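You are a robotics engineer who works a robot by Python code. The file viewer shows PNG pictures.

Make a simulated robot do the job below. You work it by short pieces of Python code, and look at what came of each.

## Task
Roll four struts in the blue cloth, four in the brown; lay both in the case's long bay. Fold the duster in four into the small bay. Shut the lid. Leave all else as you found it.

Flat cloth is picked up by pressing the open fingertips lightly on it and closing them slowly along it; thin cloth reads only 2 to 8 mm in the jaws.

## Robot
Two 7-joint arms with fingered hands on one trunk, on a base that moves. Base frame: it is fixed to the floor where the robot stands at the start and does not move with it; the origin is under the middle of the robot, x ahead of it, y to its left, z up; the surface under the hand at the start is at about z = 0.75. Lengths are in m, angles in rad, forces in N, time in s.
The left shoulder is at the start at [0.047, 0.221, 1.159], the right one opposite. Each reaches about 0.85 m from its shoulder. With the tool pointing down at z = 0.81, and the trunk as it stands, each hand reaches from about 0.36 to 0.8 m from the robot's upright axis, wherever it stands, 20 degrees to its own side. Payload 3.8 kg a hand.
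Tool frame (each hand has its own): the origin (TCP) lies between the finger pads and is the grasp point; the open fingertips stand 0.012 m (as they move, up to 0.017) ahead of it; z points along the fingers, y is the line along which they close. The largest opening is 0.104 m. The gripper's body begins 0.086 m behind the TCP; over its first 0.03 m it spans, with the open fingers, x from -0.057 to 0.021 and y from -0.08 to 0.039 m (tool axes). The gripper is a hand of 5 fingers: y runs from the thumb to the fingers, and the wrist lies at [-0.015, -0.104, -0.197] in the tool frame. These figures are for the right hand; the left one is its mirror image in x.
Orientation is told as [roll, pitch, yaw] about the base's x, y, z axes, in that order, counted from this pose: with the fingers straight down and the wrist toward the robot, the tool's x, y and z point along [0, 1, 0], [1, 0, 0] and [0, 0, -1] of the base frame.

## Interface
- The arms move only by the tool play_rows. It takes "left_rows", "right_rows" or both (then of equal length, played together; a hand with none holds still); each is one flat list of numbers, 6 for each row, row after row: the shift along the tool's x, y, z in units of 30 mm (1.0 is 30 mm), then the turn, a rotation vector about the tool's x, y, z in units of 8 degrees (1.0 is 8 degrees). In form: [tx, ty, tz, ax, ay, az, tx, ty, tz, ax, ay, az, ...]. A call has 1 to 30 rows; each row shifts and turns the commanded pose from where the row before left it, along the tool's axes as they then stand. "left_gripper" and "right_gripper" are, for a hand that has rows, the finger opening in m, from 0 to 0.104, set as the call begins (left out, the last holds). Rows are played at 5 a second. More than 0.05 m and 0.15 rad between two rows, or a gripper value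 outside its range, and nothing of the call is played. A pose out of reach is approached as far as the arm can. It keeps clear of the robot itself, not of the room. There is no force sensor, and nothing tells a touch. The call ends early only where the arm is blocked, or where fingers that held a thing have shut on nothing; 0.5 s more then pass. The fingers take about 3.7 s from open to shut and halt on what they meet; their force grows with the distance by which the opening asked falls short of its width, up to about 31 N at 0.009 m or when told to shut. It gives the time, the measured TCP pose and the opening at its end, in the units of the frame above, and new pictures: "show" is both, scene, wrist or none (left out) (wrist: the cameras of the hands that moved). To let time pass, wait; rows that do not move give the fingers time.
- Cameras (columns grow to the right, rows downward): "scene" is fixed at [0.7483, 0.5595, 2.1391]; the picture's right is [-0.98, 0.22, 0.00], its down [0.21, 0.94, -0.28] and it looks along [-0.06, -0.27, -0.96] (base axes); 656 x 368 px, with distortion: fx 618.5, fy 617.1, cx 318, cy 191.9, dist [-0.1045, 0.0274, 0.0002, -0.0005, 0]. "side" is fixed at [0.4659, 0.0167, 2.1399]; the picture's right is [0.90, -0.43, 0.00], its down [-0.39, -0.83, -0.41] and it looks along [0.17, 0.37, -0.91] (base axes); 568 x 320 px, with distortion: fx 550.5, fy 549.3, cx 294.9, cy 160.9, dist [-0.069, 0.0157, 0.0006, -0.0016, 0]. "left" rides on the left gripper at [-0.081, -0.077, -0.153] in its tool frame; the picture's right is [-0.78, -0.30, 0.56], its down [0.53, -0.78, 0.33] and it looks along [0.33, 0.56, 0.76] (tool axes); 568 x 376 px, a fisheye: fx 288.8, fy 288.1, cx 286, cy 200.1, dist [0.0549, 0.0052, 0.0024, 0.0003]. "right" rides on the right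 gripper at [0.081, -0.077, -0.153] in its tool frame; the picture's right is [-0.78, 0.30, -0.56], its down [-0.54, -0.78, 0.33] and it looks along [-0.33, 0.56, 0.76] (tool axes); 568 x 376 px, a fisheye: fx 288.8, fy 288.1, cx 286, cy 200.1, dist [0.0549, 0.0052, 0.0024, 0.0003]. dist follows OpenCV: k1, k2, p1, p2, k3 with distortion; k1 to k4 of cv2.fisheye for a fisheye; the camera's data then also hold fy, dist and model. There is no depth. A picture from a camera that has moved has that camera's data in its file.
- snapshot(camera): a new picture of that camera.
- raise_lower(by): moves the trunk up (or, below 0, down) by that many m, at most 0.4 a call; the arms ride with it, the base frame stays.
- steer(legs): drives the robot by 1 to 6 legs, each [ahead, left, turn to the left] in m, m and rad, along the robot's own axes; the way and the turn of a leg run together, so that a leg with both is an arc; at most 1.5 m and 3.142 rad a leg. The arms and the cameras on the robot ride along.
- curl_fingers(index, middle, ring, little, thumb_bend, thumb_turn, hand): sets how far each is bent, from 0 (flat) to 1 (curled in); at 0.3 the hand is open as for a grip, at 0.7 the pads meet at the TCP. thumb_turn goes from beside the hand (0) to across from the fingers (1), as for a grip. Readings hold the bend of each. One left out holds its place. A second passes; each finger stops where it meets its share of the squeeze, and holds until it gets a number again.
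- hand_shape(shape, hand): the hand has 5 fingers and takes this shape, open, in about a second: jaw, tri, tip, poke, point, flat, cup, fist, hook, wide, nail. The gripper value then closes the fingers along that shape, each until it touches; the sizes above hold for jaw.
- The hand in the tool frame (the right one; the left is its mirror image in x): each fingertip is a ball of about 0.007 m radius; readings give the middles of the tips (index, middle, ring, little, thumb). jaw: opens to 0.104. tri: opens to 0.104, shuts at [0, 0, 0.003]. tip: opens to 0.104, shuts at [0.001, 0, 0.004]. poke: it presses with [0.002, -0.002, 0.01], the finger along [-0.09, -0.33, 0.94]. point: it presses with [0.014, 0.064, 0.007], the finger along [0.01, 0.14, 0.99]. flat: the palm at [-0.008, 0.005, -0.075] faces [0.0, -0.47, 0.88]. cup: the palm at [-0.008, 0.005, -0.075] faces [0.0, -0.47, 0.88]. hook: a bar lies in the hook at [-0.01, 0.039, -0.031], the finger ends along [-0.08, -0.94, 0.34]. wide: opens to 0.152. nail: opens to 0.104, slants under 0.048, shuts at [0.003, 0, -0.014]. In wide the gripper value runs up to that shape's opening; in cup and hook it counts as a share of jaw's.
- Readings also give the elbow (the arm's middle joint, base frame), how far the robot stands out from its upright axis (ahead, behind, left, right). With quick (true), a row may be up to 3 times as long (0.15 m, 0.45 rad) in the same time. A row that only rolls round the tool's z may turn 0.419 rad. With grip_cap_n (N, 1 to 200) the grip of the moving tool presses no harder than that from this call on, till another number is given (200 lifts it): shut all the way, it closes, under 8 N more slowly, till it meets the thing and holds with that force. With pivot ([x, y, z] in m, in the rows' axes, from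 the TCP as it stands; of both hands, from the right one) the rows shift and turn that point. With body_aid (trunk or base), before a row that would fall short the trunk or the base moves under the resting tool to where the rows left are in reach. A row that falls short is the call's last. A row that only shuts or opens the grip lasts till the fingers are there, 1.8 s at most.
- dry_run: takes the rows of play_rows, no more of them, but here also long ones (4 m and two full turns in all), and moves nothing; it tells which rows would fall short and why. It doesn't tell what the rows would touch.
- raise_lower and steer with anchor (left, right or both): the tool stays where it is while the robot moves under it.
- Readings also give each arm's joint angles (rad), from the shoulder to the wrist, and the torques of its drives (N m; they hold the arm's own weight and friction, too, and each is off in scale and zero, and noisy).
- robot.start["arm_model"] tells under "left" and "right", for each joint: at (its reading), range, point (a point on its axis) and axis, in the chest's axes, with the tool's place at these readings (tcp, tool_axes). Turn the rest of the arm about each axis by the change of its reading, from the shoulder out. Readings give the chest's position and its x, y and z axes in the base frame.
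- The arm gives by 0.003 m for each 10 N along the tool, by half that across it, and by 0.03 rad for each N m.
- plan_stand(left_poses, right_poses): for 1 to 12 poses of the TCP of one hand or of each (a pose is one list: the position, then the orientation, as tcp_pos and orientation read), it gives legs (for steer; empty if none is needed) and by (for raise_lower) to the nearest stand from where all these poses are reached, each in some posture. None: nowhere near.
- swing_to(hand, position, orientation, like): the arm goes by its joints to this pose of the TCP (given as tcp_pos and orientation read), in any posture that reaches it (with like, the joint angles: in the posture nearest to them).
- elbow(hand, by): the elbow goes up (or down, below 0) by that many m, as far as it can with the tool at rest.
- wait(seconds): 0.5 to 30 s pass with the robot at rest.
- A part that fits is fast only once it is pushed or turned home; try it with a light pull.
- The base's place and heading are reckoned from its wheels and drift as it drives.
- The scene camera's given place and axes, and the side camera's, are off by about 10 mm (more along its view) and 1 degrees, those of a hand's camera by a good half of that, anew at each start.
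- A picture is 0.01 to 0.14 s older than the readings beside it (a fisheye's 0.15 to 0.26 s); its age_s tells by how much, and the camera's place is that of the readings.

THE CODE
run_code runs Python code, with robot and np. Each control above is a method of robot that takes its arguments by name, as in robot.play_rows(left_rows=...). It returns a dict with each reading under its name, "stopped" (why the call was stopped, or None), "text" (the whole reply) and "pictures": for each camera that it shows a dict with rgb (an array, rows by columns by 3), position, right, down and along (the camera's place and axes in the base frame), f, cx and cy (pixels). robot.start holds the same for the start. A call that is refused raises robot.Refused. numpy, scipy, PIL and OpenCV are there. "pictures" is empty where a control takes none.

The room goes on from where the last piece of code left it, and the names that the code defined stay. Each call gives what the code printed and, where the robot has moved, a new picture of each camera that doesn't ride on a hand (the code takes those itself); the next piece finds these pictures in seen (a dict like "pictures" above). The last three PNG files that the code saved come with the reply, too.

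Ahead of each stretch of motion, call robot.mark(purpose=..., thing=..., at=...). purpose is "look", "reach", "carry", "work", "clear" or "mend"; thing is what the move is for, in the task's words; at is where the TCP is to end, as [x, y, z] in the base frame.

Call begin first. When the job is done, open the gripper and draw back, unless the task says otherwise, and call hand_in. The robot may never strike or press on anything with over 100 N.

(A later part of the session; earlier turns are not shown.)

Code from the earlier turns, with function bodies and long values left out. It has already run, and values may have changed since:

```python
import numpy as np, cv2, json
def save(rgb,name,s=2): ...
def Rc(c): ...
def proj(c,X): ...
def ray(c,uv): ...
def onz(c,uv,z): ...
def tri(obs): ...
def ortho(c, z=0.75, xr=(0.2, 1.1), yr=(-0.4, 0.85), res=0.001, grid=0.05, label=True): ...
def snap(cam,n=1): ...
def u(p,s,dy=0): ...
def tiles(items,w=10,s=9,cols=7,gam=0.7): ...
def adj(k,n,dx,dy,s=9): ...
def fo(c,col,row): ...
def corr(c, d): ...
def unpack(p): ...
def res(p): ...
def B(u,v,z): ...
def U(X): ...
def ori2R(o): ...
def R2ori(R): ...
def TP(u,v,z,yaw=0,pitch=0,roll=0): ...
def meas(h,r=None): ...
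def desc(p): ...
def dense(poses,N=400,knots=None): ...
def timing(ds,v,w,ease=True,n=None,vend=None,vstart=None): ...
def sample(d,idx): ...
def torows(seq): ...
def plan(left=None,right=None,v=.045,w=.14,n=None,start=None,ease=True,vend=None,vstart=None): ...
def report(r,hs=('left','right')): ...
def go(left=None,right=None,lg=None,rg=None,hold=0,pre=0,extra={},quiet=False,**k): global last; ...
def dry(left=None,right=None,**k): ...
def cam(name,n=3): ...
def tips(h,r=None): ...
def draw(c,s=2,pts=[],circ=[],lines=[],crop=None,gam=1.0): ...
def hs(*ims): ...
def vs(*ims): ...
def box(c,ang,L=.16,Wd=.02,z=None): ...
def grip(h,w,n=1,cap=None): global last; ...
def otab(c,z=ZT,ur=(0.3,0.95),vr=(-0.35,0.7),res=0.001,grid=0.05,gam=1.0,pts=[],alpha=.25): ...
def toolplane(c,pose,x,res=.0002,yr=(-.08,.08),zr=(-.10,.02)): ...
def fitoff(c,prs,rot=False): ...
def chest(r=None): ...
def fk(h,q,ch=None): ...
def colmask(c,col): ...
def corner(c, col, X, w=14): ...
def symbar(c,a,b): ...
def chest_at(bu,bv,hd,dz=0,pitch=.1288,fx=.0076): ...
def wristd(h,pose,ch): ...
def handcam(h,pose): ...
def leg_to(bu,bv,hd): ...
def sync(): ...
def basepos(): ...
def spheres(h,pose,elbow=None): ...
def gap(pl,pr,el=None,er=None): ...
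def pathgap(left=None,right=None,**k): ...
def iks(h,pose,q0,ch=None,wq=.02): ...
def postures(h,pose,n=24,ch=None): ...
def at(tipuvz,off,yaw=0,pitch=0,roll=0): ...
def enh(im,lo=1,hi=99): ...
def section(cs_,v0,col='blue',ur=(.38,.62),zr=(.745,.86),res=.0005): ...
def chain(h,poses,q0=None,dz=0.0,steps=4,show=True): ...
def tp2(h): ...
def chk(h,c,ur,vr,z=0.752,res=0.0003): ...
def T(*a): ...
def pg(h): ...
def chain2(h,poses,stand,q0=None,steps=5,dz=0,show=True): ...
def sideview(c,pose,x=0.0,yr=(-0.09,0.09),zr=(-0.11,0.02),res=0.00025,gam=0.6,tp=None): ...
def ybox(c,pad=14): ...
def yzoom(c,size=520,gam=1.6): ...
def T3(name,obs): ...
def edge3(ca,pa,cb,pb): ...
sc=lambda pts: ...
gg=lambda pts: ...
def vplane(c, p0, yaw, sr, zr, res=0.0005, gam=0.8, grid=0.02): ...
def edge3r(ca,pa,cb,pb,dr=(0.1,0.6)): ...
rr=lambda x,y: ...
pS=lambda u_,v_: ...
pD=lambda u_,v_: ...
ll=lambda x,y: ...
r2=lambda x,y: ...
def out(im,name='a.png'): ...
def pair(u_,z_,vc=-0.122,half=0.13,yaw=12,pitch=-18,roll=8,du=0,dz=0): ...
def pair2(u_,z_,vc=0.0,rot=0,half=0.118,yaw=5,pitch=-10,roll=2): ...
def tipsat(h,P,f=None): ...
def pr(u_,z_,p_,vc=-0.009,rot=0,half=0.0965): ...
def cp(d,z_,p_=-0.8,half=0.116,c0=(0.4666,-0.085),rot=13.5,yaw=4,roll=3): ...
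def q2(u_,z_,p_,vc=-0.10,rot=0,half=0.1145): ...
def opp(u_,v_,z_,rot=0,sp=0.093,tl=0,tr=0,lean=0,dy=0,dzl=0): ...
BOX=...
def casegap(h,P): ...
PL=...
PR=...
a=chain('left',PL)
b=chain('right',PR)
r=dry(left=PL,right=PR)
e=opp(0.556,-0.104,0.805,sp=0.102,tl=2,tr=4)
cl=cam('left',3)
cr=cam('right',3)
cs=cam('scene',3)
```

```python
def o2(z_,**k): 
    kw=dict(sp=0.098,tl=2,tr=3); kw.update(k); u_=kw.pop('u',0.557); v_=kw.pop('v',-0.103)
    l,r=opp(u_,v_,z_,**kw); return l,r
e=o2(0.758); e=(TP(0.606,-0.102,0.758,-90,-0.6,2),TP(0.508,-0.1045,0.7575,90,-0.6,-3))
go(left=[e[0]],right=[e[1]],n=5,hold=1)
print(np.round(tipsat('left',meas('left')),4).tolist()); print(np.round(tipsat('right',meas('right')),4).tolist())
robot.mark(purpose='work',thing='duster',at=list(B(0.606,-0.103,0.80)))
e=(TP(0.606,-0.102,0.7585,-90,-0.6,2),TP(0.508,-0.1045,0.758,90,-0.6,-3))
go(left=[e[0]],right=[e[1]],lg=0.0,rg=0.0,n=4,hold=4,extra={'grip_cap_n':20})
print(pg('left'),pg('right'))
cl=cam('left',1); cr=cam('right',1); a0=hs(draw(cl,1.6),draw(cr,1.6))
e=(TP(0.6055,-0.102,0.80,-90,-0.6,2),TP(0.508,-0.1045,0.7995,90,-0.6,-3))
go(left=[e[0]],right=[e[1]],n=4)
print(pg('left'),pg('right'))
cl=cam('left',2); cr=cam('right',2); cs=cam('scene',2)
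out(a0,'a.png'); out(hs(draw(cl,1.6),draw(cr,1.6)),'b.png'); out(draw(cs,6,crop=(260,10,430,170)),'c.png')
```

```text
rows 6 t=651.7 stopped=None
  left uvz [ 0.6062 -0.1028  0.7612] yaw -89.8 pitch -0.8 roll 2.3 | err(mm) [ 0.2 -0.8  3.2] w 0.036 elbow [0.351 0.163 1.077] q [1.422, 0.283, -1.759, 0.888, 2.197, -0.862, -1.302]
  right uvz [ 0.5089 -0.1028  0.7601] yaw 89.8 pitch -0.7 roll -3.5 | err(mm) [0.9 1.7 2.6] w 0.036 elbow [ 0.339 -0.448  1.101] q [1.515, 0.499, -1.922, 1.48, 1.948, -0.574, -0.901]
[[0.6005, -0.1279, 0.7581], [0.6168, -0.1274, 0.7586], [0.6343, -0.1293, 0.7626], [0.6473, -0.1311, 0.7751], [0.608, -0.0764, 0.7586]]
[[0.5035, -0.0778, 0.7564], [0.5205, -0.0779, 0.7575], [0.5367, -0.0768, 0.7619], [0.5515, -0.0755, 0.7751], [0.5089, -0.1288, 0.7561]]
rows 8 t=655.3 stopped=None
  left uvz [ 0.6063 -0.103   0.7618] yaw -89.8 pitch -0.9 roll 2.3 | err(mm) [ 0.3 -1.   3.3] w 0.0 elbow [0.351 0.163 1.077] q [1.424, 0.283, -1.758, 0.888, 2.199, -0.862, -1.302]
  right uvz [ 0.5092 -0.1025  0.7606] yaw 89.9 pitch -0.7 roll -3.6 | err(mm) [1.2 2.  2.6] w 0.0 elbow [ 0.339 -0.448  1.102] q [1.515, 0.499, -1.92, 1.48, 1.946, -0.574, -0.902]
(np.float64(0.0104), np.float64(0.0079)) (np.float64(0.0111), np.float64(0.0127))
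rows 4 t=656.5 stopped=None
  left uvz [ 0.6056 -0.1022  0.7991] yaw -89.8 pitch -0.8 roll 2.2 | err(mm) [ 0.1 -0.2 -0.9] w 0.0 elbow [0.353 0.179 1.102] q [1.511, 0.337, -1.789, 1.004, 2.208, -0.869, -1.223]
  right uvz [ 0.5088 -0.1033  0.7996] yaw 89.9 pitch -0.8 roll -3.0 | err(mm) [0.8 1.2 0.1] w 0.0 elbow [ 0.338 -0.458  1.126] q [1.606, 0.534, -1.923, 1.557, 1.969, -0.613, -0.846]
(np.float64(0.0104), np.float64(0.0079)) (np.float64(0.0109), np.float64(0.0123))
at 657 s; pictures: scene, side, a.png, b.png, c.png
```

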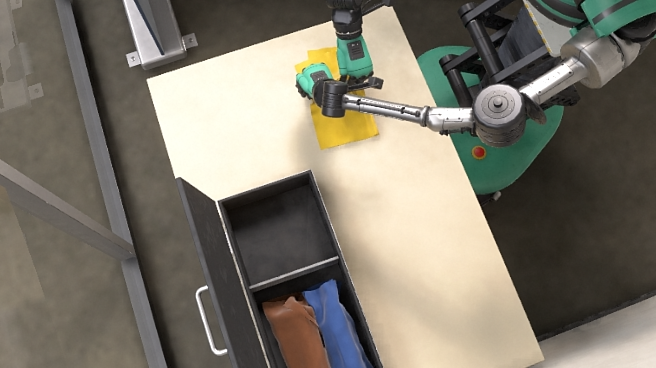

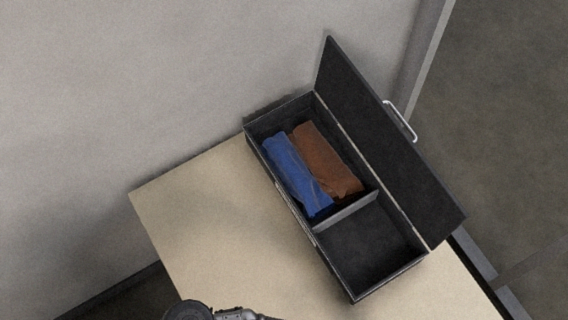

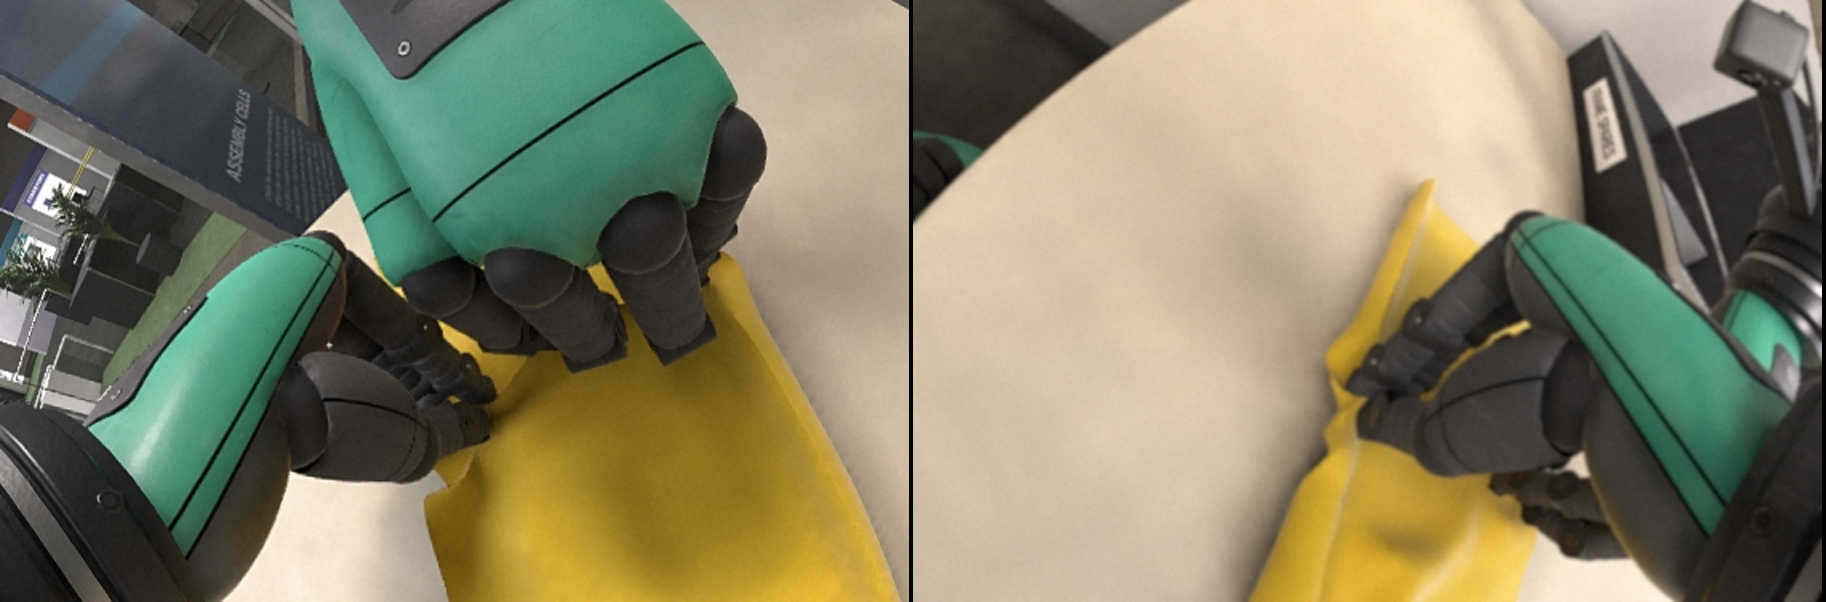

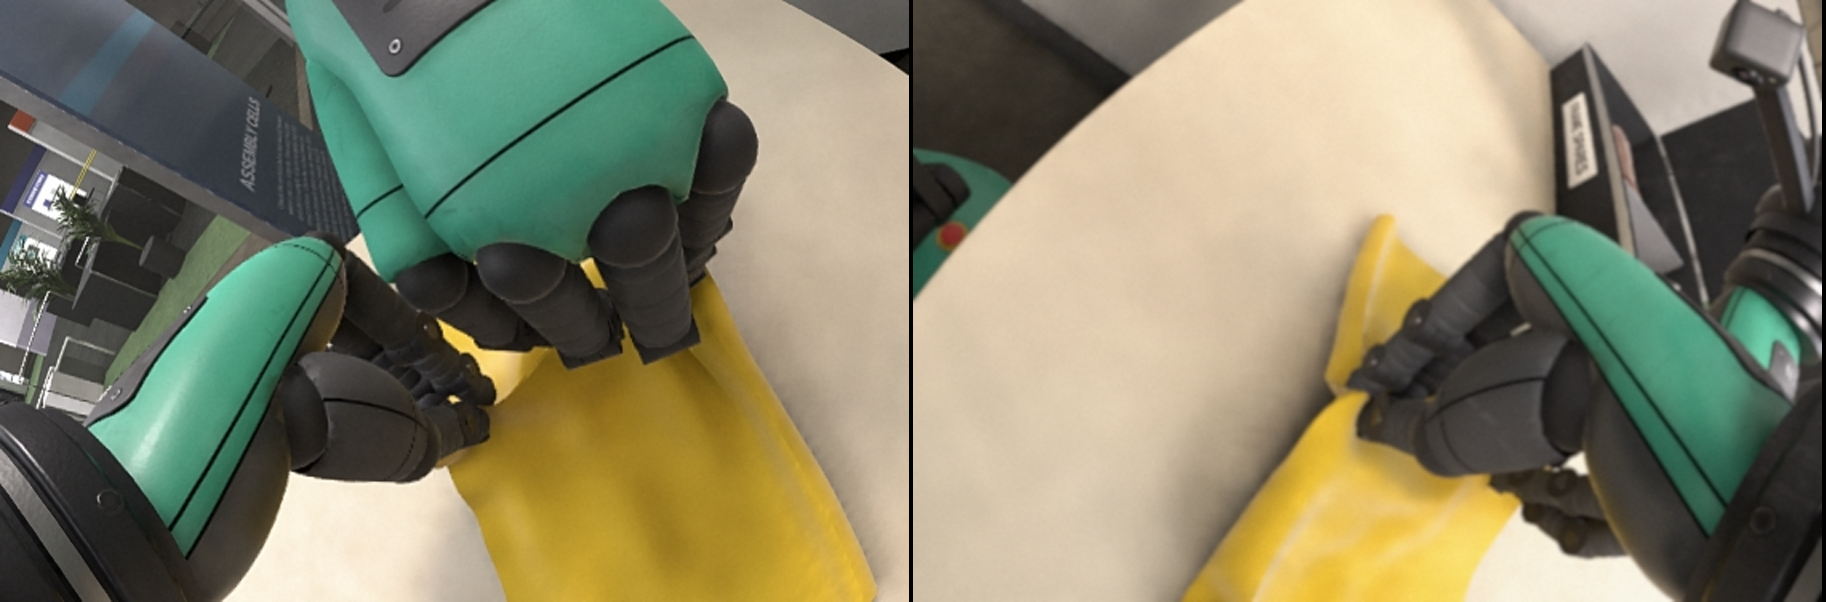

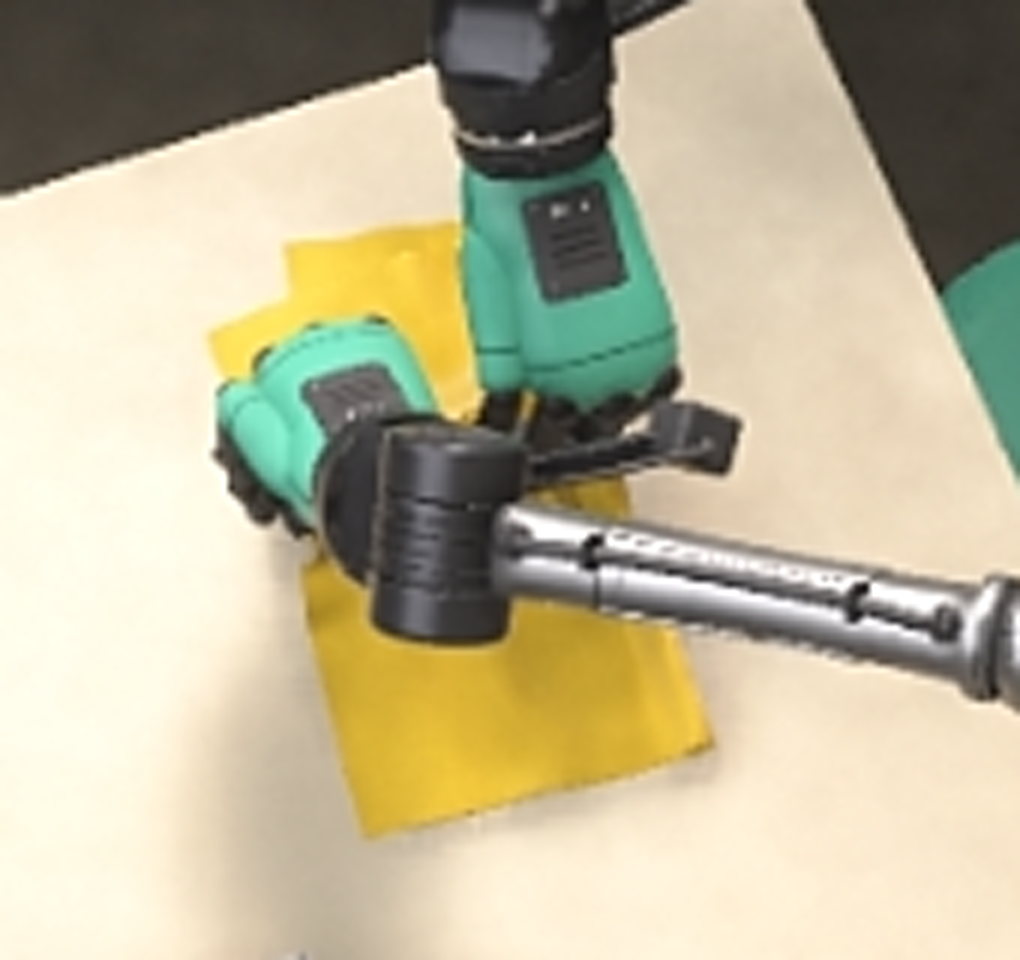

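```python
def o2(u_,v_,z_,t=0,rot=0,sp=0.097,lean=0):
    l,r=opp(u_,v_,z_,rot=rot,sp=sp,tl=2+t,tr=3+t,lean=lean); return l,r
W=[o2(0.557,-0.103,0.86),o2(0.557,-0.103,0.915)]
robot.mark(purpose='work',thing='duster',at=list(W[-1][0][0]))
go(left=[w[0] for w in W],right=[w[1] for w in W],v=.025,hold=1)
print(pg('left'),pg('right'))
cl=cam('left',2); cr=cam('right',2); cs=cam('scene',3)
out(hs(draw(cl,1.6),draw(cr,1.6)),'a.png'); out(draw(cs,7,crop=(260,10,430,150)),'b.png')
```

```text
rows 7 t=658.5 stopped=None
  left uvz [ 0.6055 -0.1027  0.9135] yaw -89.9 pitch -0.1 roll 1.7 | err(mm) [ 0.   0.3 -1.5] w 0.0 elbow [0.354 0.199 1.161] q [1.717, 0.41, -1.761, 1.157, 2.199, -0.991, -1.04]
  right uvz [ 0.5091 -0.1017  0.9144] yaw 89.9 pitch 0.2 roll -2.8 | err(mm) [ 0.6  1.3 -0.6] w 0.0 elbow [ 0.333 -0.471  1.186] q [1.826, 0.586, -1.864, 1.677, 2.026, -0.777, -0.709]
(np.float64(0.0104), np.float64(0.0079)) (np.float64(0.0109), np.float64(0.0123))
at 659 s; pictures: scene, side, a.png, b.png
```

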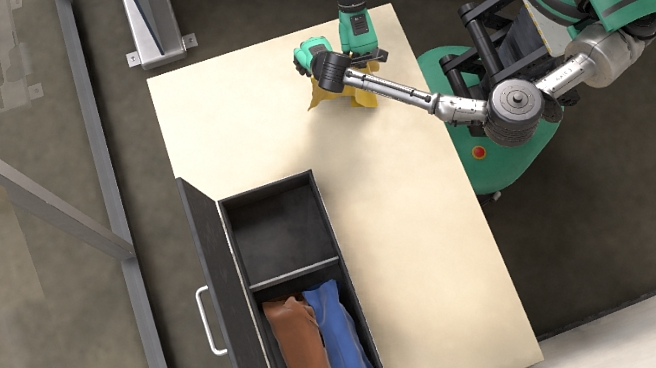

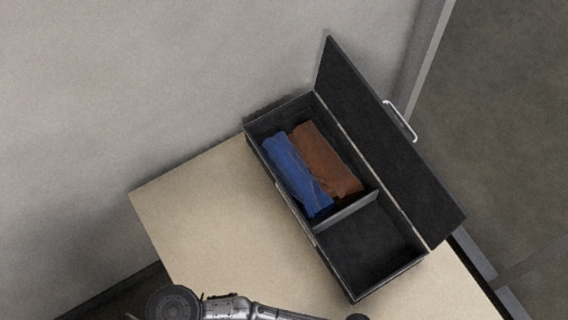

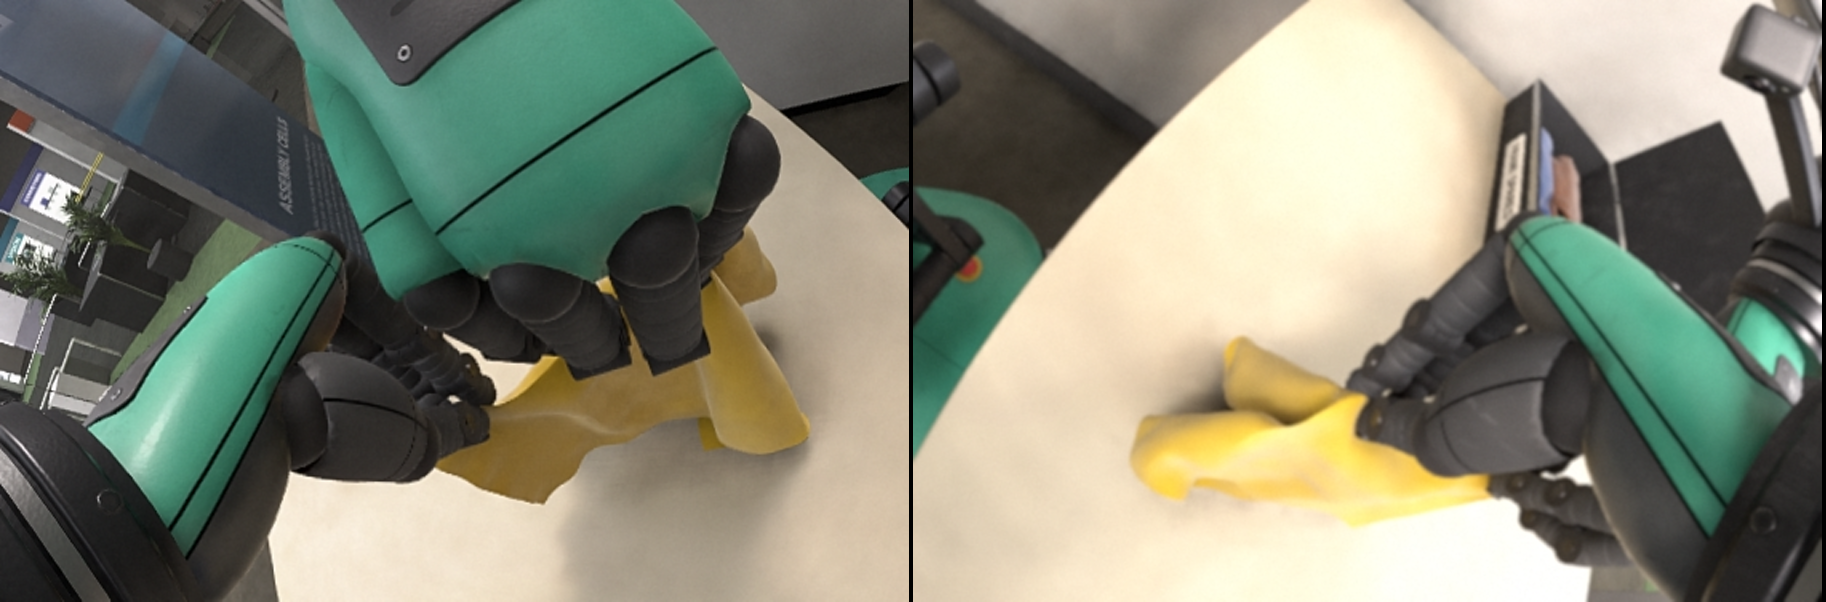

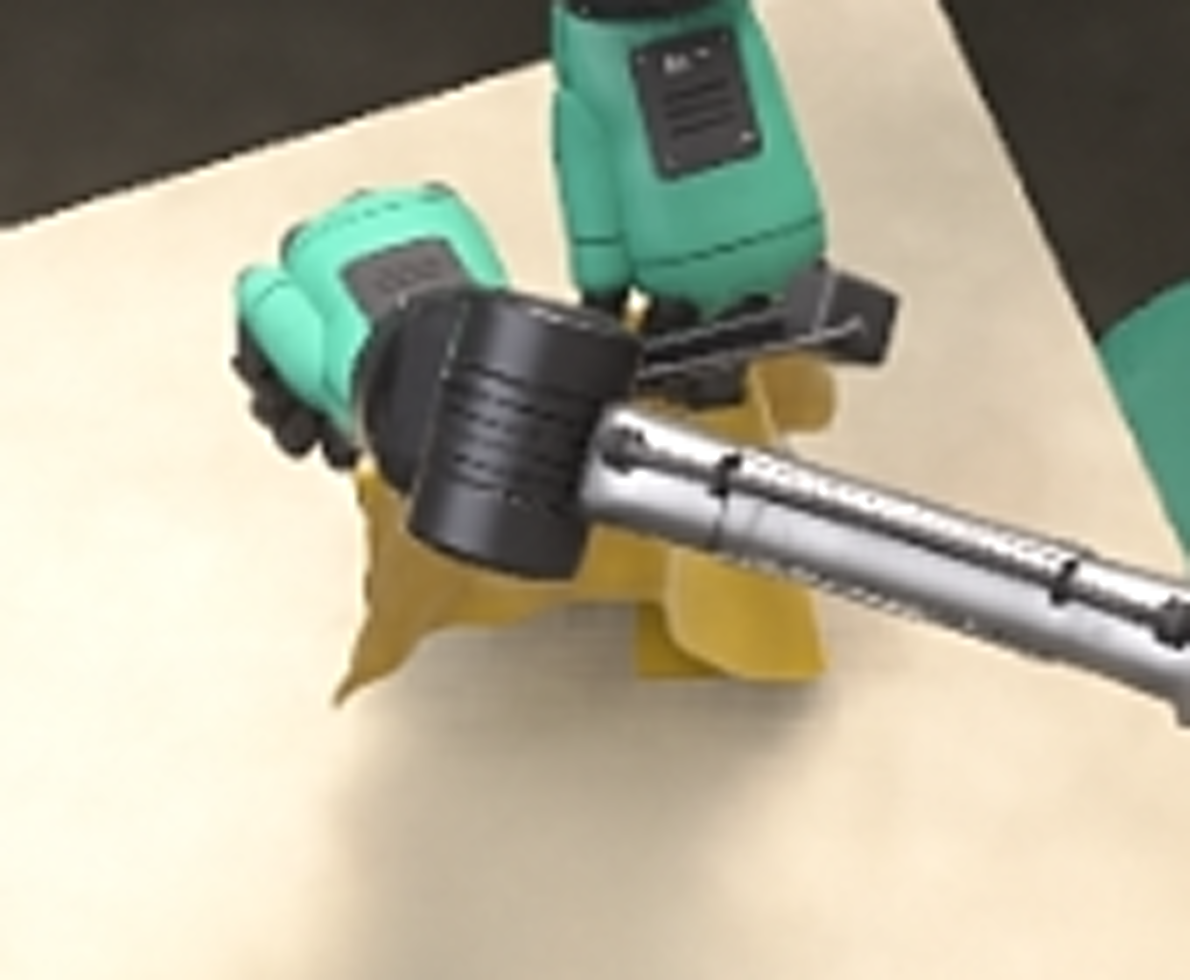

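```python
robot.mark(purpose='mend',thing='duster',at=list(B(0.57,-0.08,1.15)))
e=o2(0.557,-0.103,0.93)
go(left=[e[0]],right=[e[1]],rg=0.05,n=4,hold=3)
print(pg('left'),pg('right'))
PL=[TP(0.612,-0.095,0.97,-90,0,2),TP(0.60,-0.08,1.07,-85,-6,4),TP(0.575,-0.07,1.155,-80,-12,6)]
PR=[TP(0.495,-0.15,0.945,84,0,0),TP(0.49,-0.25,0.93,60,0,25),TP(0.51,-0.31,0.90,38,0,62)]
print(pathgap(left=PL,right=PR))
a=chain('left',PL); b=chain('right',PR)
r=dry(left=PL,right=PR); print(r['text'][:40])
cl=cam('left',1); cr=cam('right',1); cs=cam('scene',2)
out(hs(draw(cl,1.6),draw(cr,1.6)),'a.png'); out(draw(cs,6,crop=(260,10,430,150)),'b.png')
```

```text
rows 7 t=660.2 stopped=None
  left uvz [ 0.6061 -0.103   0.9292] yaw -89.8 pitch -0.1 roll 1.8 | err(mm) [ 0.6  0.  -0.8] w 0.0 elbow [0.354 0.2   1.167] q [1.738, 0.412, -1.747, 1.162, 2.197, -1.016, -1.023]
  right uvz [ 0.5095 -0.1021  0.9296] yaw 89.8 pitch 0.2 roll -2.9 | err(mm) [ 1.   0.9 -0.4] w 0.0498 elbow [ 0.332 -0.473  1.191] q [1.845, 0.593, -1.845, 1.682, 2.035, -0.805, -0.698]
(np.float64(0.0104), np.float64(0.0079)) (np.float64(0.0646), np.float64(0.0655))
((0.018, (5, 3)), 0)
l [ 0.612 -0.095  0.97 ] err 0.0000 [ 1.8   0.42 -1.72  1.14  2.22 -1.09 -1.02] elb [0.353 0.201 1.184] wr [0.62  0.01  1.168]
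l [ 0.6  -0.08  1.07] err 0.0000 [ 1.94  0.57 -1.66  1.31  2.25 -1.08 -0.87] elb [0.329 0.242 1.221] wr [0.59  0.044 1.256]
l [ 0.575 -0.07   1.155] err 0.0000 [ 2.07  0.71 -1.61  1.47  2.27 -1.04 -0.7 ] elb [0.3   0.276 1.247] wr [0.545 0.07  1.327]
r [ 0.495 -0.15   0.945] err 0.0000 [ 1.9   0.76 -1.86  1.8   2.04 -0.83 -0.62] elb [ 0.303 -0.514  1.199] wr [ 0.499 -0.255  1.142]
r [ 0.49 -0.25  0.93] err 0.0000 [ 1.81  1.01 -1.87  1.7   2.32 -0.95 -0.53] elb [ 0.253 -0.566  1.172] wr [ 0.522 -0.389  1.102]
r [ 0.51 -0.31  0.9 ] err 0.0002 [ 1.42  1.04 -1.72  1.29  2.85 -1.15 -0.6 ] elb [ 0.242 -0.57   1.11 ] wr [ 0.539 -0.517  0.979]
12 rows: every row is in reach
left fingertips at the last pose, as now bent (base frame): [[0.573, -0.013, 1.15], [0.591, -0.006, 1.152], [0.606, 0.002, 1.157], [0.618, 0.006, 1.171], [0.578, -0.001, 1.149]]
right fingertips at the last pose, as now bent (base frame): [[0.559, -0.224, 0.903], [0.565, -0.23, 0.888], [0.574, -0.238, 0.875], [0.587, -0.249, 0.867], [0.516, -0.273, 0.898]]
every row is in reach
left fingertips at
at 661 s; pictures: scene, side, a.png, b.png
```

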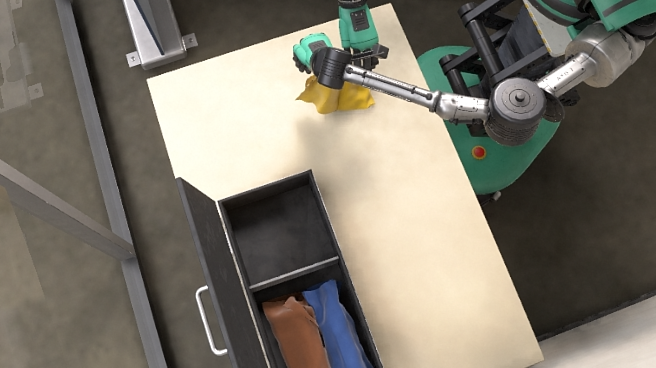

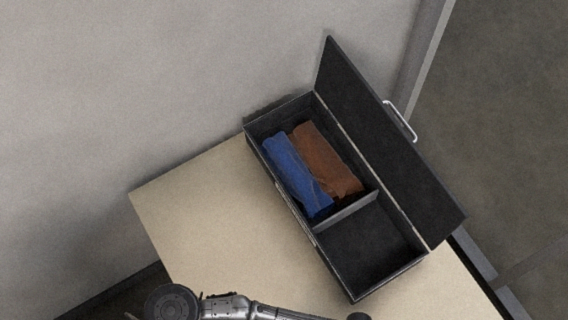

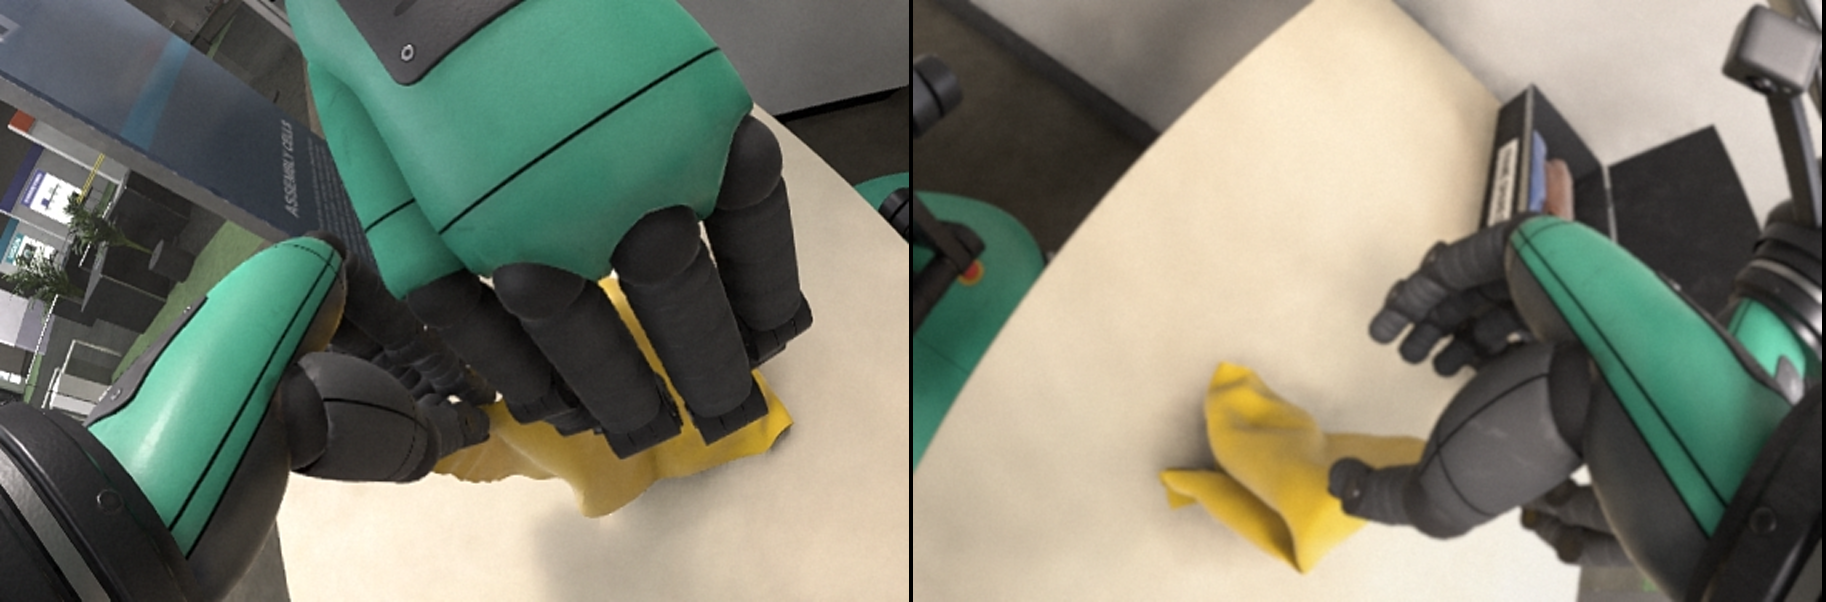

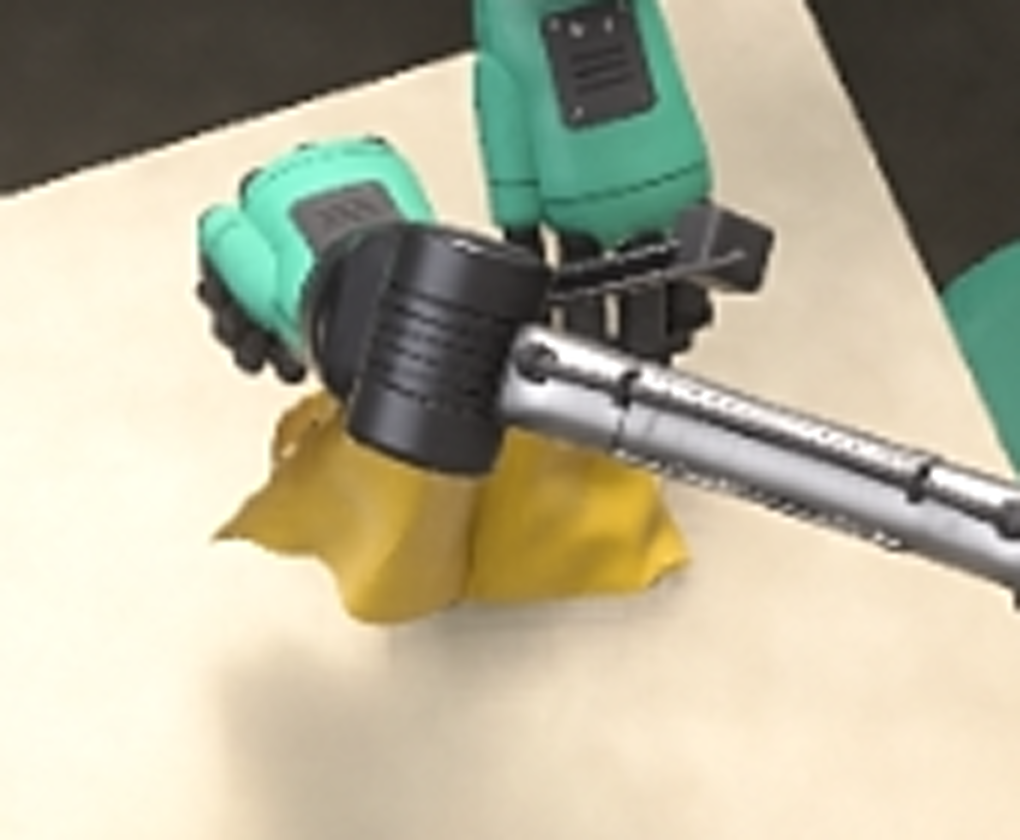

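```python
PR=[TP(0.495,-0.15,0.945,84,0,0),TP(0.50,-0.24,0.925,58,0,28),TP(0.535,-0.275,0.885,30,0,75)]
b=chain('right',PR+[TP(0.56,-0.2,0.87,25,0,92),TP(0.57,-0.12,0.87,25,0,95)])
print(pathgap(left=PL,right=PR))
r=dry(left=PL,right=PR); print(r['text'][:40])
r2=dry(right=PR+[TP(0.56,-0.2,0.87,25,0,92)]); print(r2['text'][:400])
```

```text
r [ 0.495 -0.15   0.945] err 0.0000 [ 1.9   0.76 -1.86  1.8   2.04 -0.83 -0.62] elb [ 0.303 -0.514  1.199] wr [ 0.499 -0.255  1.142]
r [ 0.5   -0.24   0.925] err 0.0001 [ 1.77  0.97 -1.86  1.64  2.36 -0.94 -0.52] elb [ 0.264 -0.558  1.166] wr [ 0.534 -0.385  1.092]
r [ 0.535 -0.275  0.885] err 0.0004 [ 1.09  0.92 -1.35  1.18  2.85 -1.12 -0.49] elb [ 0.244 -0.547  1.052] wr [ 0.542 -0.496  0.922]
r [ 0.56 -0.2   0.87] err 0.0001 [ 0.87  0.63 -1.08  0.99  2.85 -1.12 -0.43] elb [ 0.256 -0.484  0.986] wr [ 0.548 -0.422  0.848]
r [ 0.57 -0.12  0.87] err 0.0000 [ 0.89  0.46 -1.09  0.93  2.85 -1.03 -0.43] elb [ 0.274 -0.439  0.972] wr [ 0.558 -0.341  0.838]
((0.018, (5, 3)), 0)
14 rows: every row is in reach
left fingertips at the last pose, as now bent (base frame): [[0.573, -0.013, 1.15], [0.591, -0.005, 1.152], [0.606, 0.002, 1.157], [0.618, 0.006, 1.171], [0.578, -0.001, 1.149]]
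right fingertips at the last pose, as now bent (base frame): [[0.585, -0.191, 0.889], [0.587, -0.194, 0.873], [0.593, -0.2, 0.857], [0.604, -0.212, 0.846], [0.534, -0.232, 0.884]]
every row is in reach
left fingertips at
18 rows: every row is in reach
right fingertips at the last pose, as now bent (base frame): [[0.605, -0.117, 0.875], [0.604, -0.116, 0.858], [0.607, -0.119, 0.841], [0.614, -0.128, 0.826], [0.55, -0.152, 0.869]]
every row is in reach
right fingertips at the last pose, as now bent (base frame): [[0.605, -0.117, 0.875], [0.604, -0.116, 0.858], [0.607, -0.119, 0.841], [0.614, -0.128, 0.826], [0.55, -0.152, 0.869]]
at 661 s; pictures: scene, side
```

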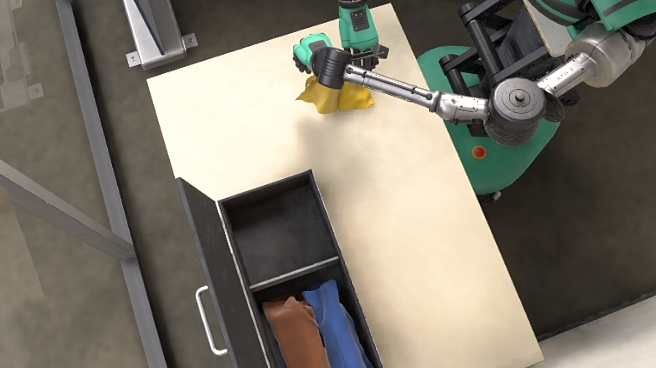

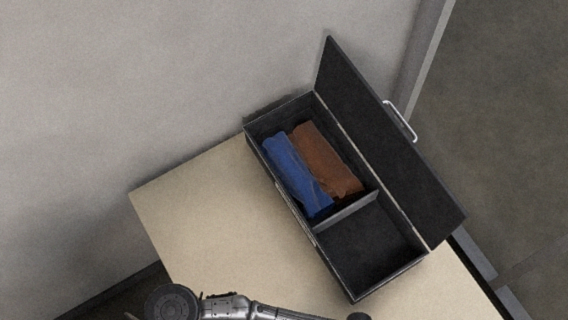

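```python
go(left=PL,right=PR,v=.035,w=.12,hold=3)
print(pg('left'),pg('right'))
robot.wait(0.5) if False else None
cl=cam('left',1); cr=cam('right',1); cs=cam('scene',2)
out(hs(draw(cl,1.6),draw(cr,1.6)),'a.png'); out(draw(cs,6,crop=(240,0,430,150)),'b.png')
```

```text
rows 19 t=664.7 stopped=None
  left uvz [ 0.5749 -0.0701  1.1539] yaw -80.2 pitch -11.9 roll 5.7 | err(mm) [-0.1 -0.1 -1.1] w 0.0 elbow [0.301 0.275 1.247] q [2.07, 0.702, -1.616, 1.466, 2.278, -1.045, -0.71]
  right uvz [ 0.5354 -0.2742  0.8838] yaw 29.9 pitch -0.1 roll 74.9 | err(mm) [ 0.4  0.8 -1.2] w 0.0498 elbow [ 0.241 -0.548  1.047] q [1.061, 0.915, -1.304, 1.182, 2.819, -1.119, -0.476]
(np.float64(0.0104), np.float64(0.0079)) (np.float64(0.0646), np.float64(0.0655))
at 665 s; pictures: scene, side, a.png, b.png
```

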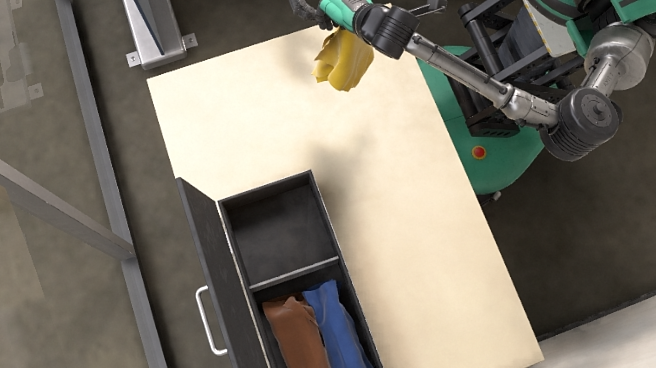

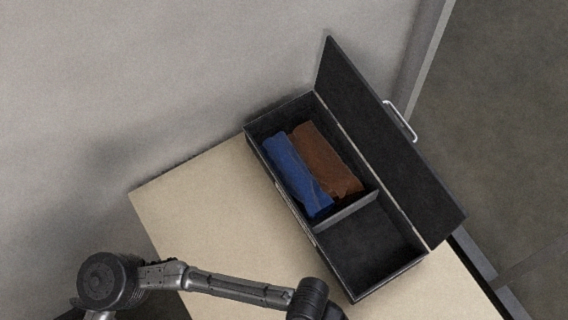

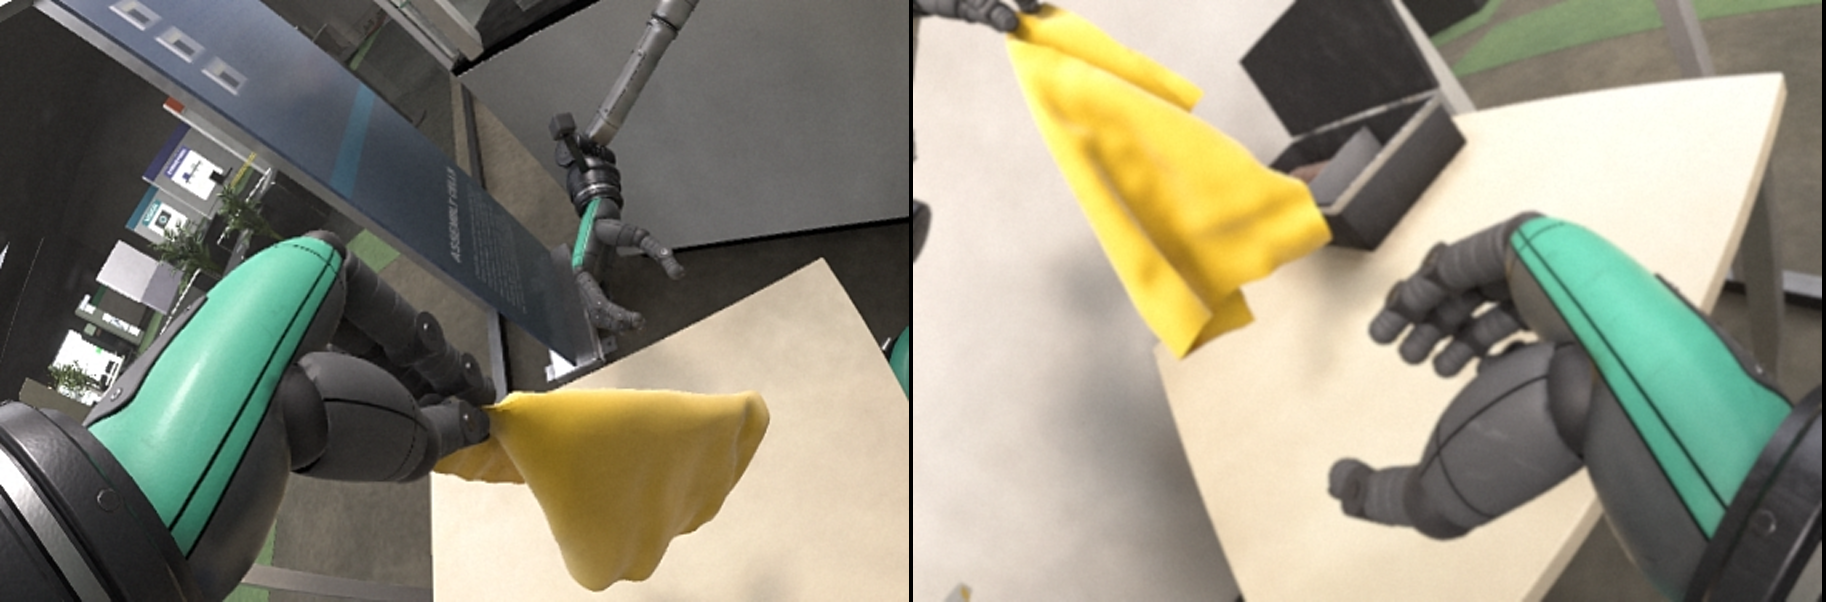

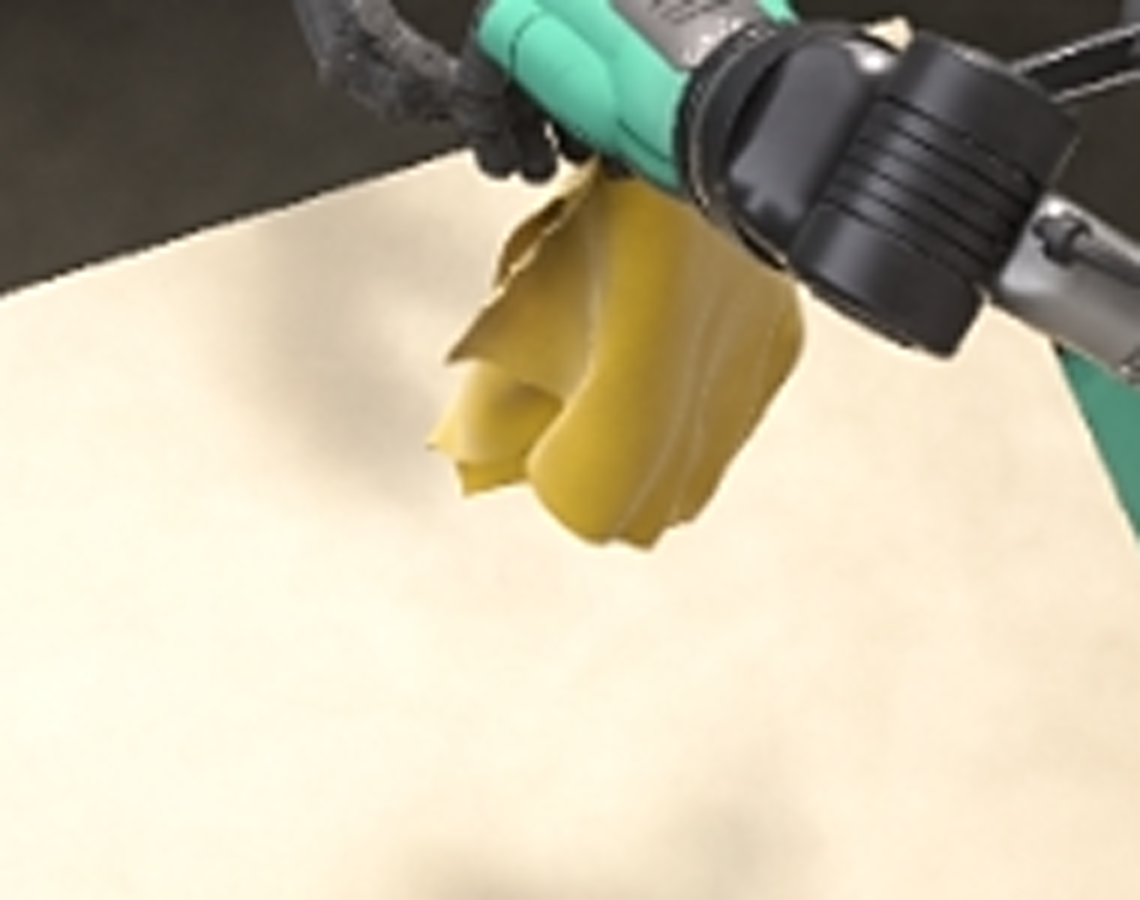

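```python
cl=cam('left',2); cr=cam('right',3); cs=cam('scene',4)
out(draw(cr,6,crop=(120,40,300,240),gam=1.6),'a.png'); out(draw(cs,14,crop=(300,20,385,100)),'b.png')
print(U(cr['position']),U(cs['position']))
```

```text
[ 0.5293 -0.4165  0.9975] [0.804  0.4805 2.1459]
at 667 s; pictures: a.png, b.png
```

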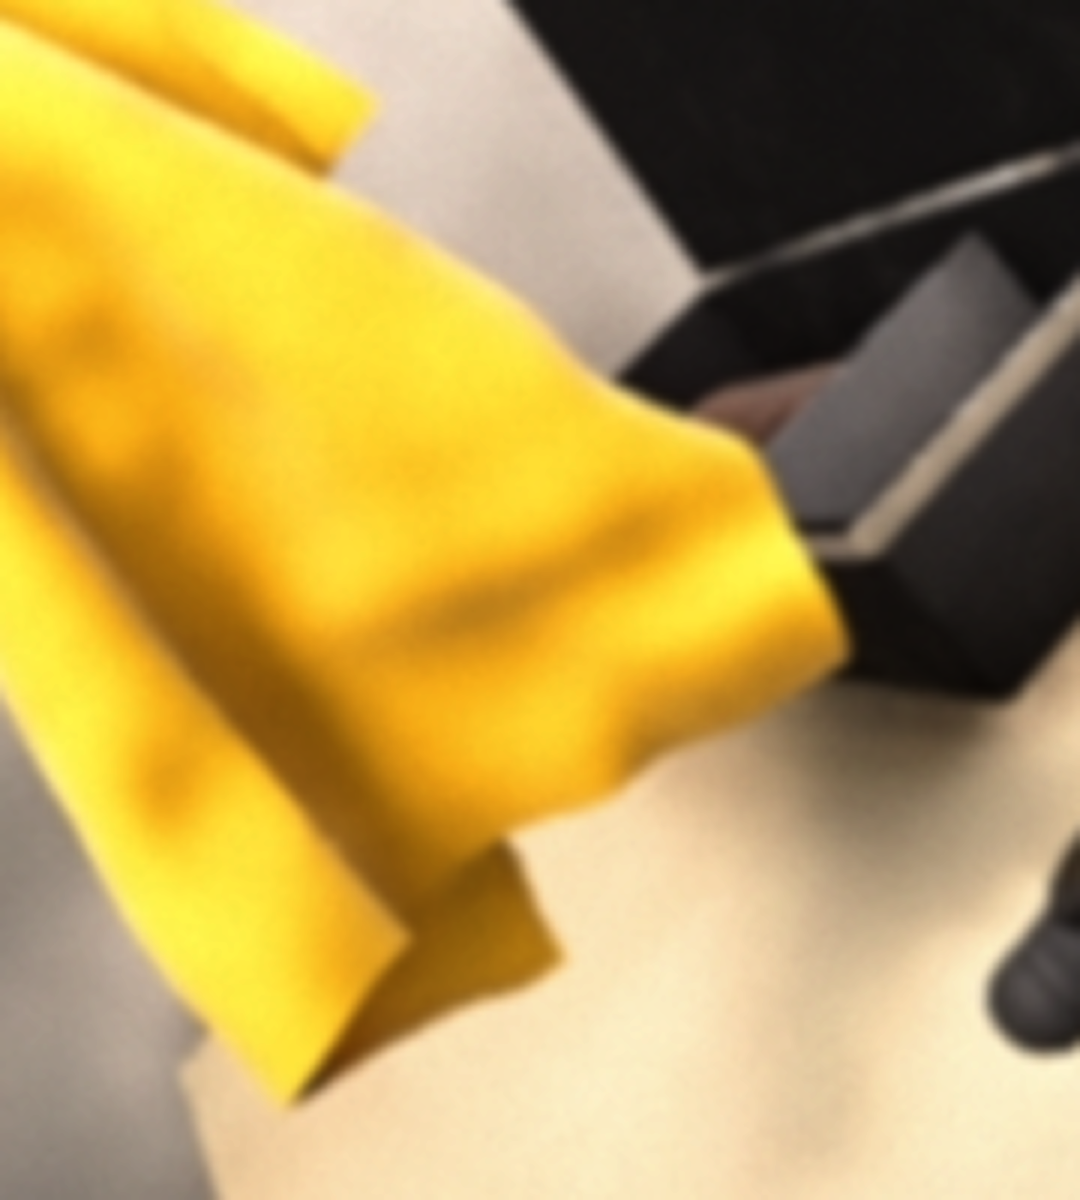

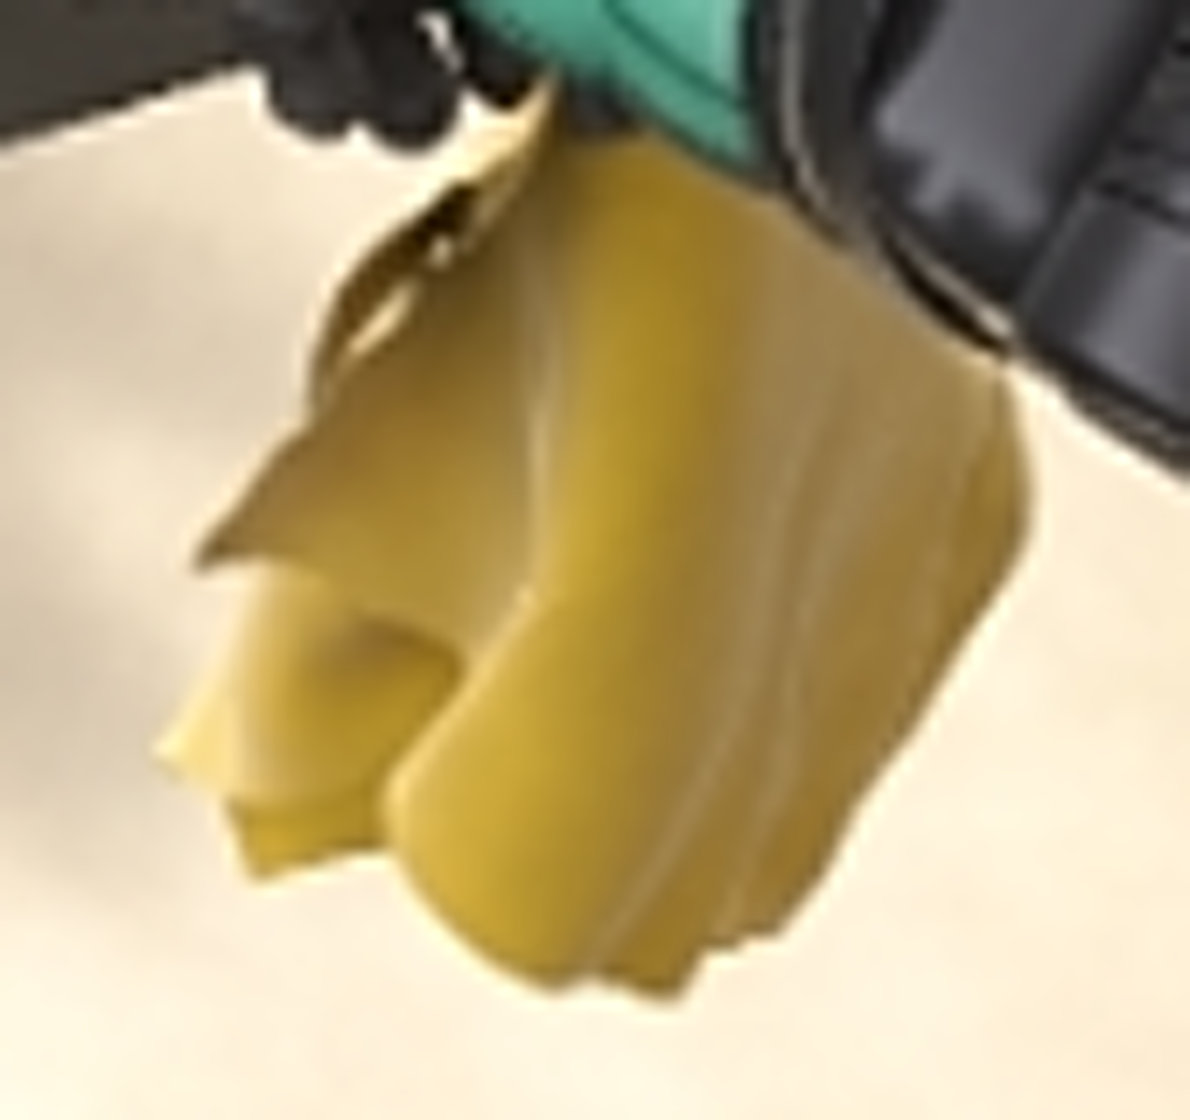

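```python
R_=lambda x,y:(120+x/6-.5,40+y/6-.5); S_=lambda x,y:(300+x/14-.5,20+y/14-.5)
A=U(meas('left')[0]); 
for n,pr_,ps in (('corner',R_(850,657),S_(258,882)),('kink',R_(755,445),S_(155,750)),('topR',R_(378,103),S_(312,400)),('botL',R_(565,960),S_(680,1000)),('fold',R_(292,1107),S_(1030,520))):
    X=T3(n,[(cr,pr_),(cs,ps)]); 
    try: print('   dist from A',np.linalg.norm((X if X[0]>0 and abs(X[1])<1 else X)-A).round(3))
    except Exception as e: print(e)
```

```text
corner [ 0.6118 -0.0977  0.8727] [[-0.5  0.4]
 [-0.4  0.1]]
   dist from A 0.287
kink [ 0.6262 -0.1037  0.9184] [[-0.4  0.3]
 [-0.3  0. ]]
   dist from A 0.245
topR [ 0.6089 -0.1075  1.0123] [[-7.3  6.7]
 [-4.9  0.3]]
   dist from A 0.151
botL [ 0.5405 -0.0604  0.8613] [[ 6.5 -5.5]
 [ 4.6 -1.5]]
   dist from A 0.302
fold [ 0.4772 -0.1035  0.9031] [[ 0.8 -0.6]
 [ 0.4 -0.2]]
   dist from A 0.267
at 667 s; pictures: none, as the robot has not moved
```

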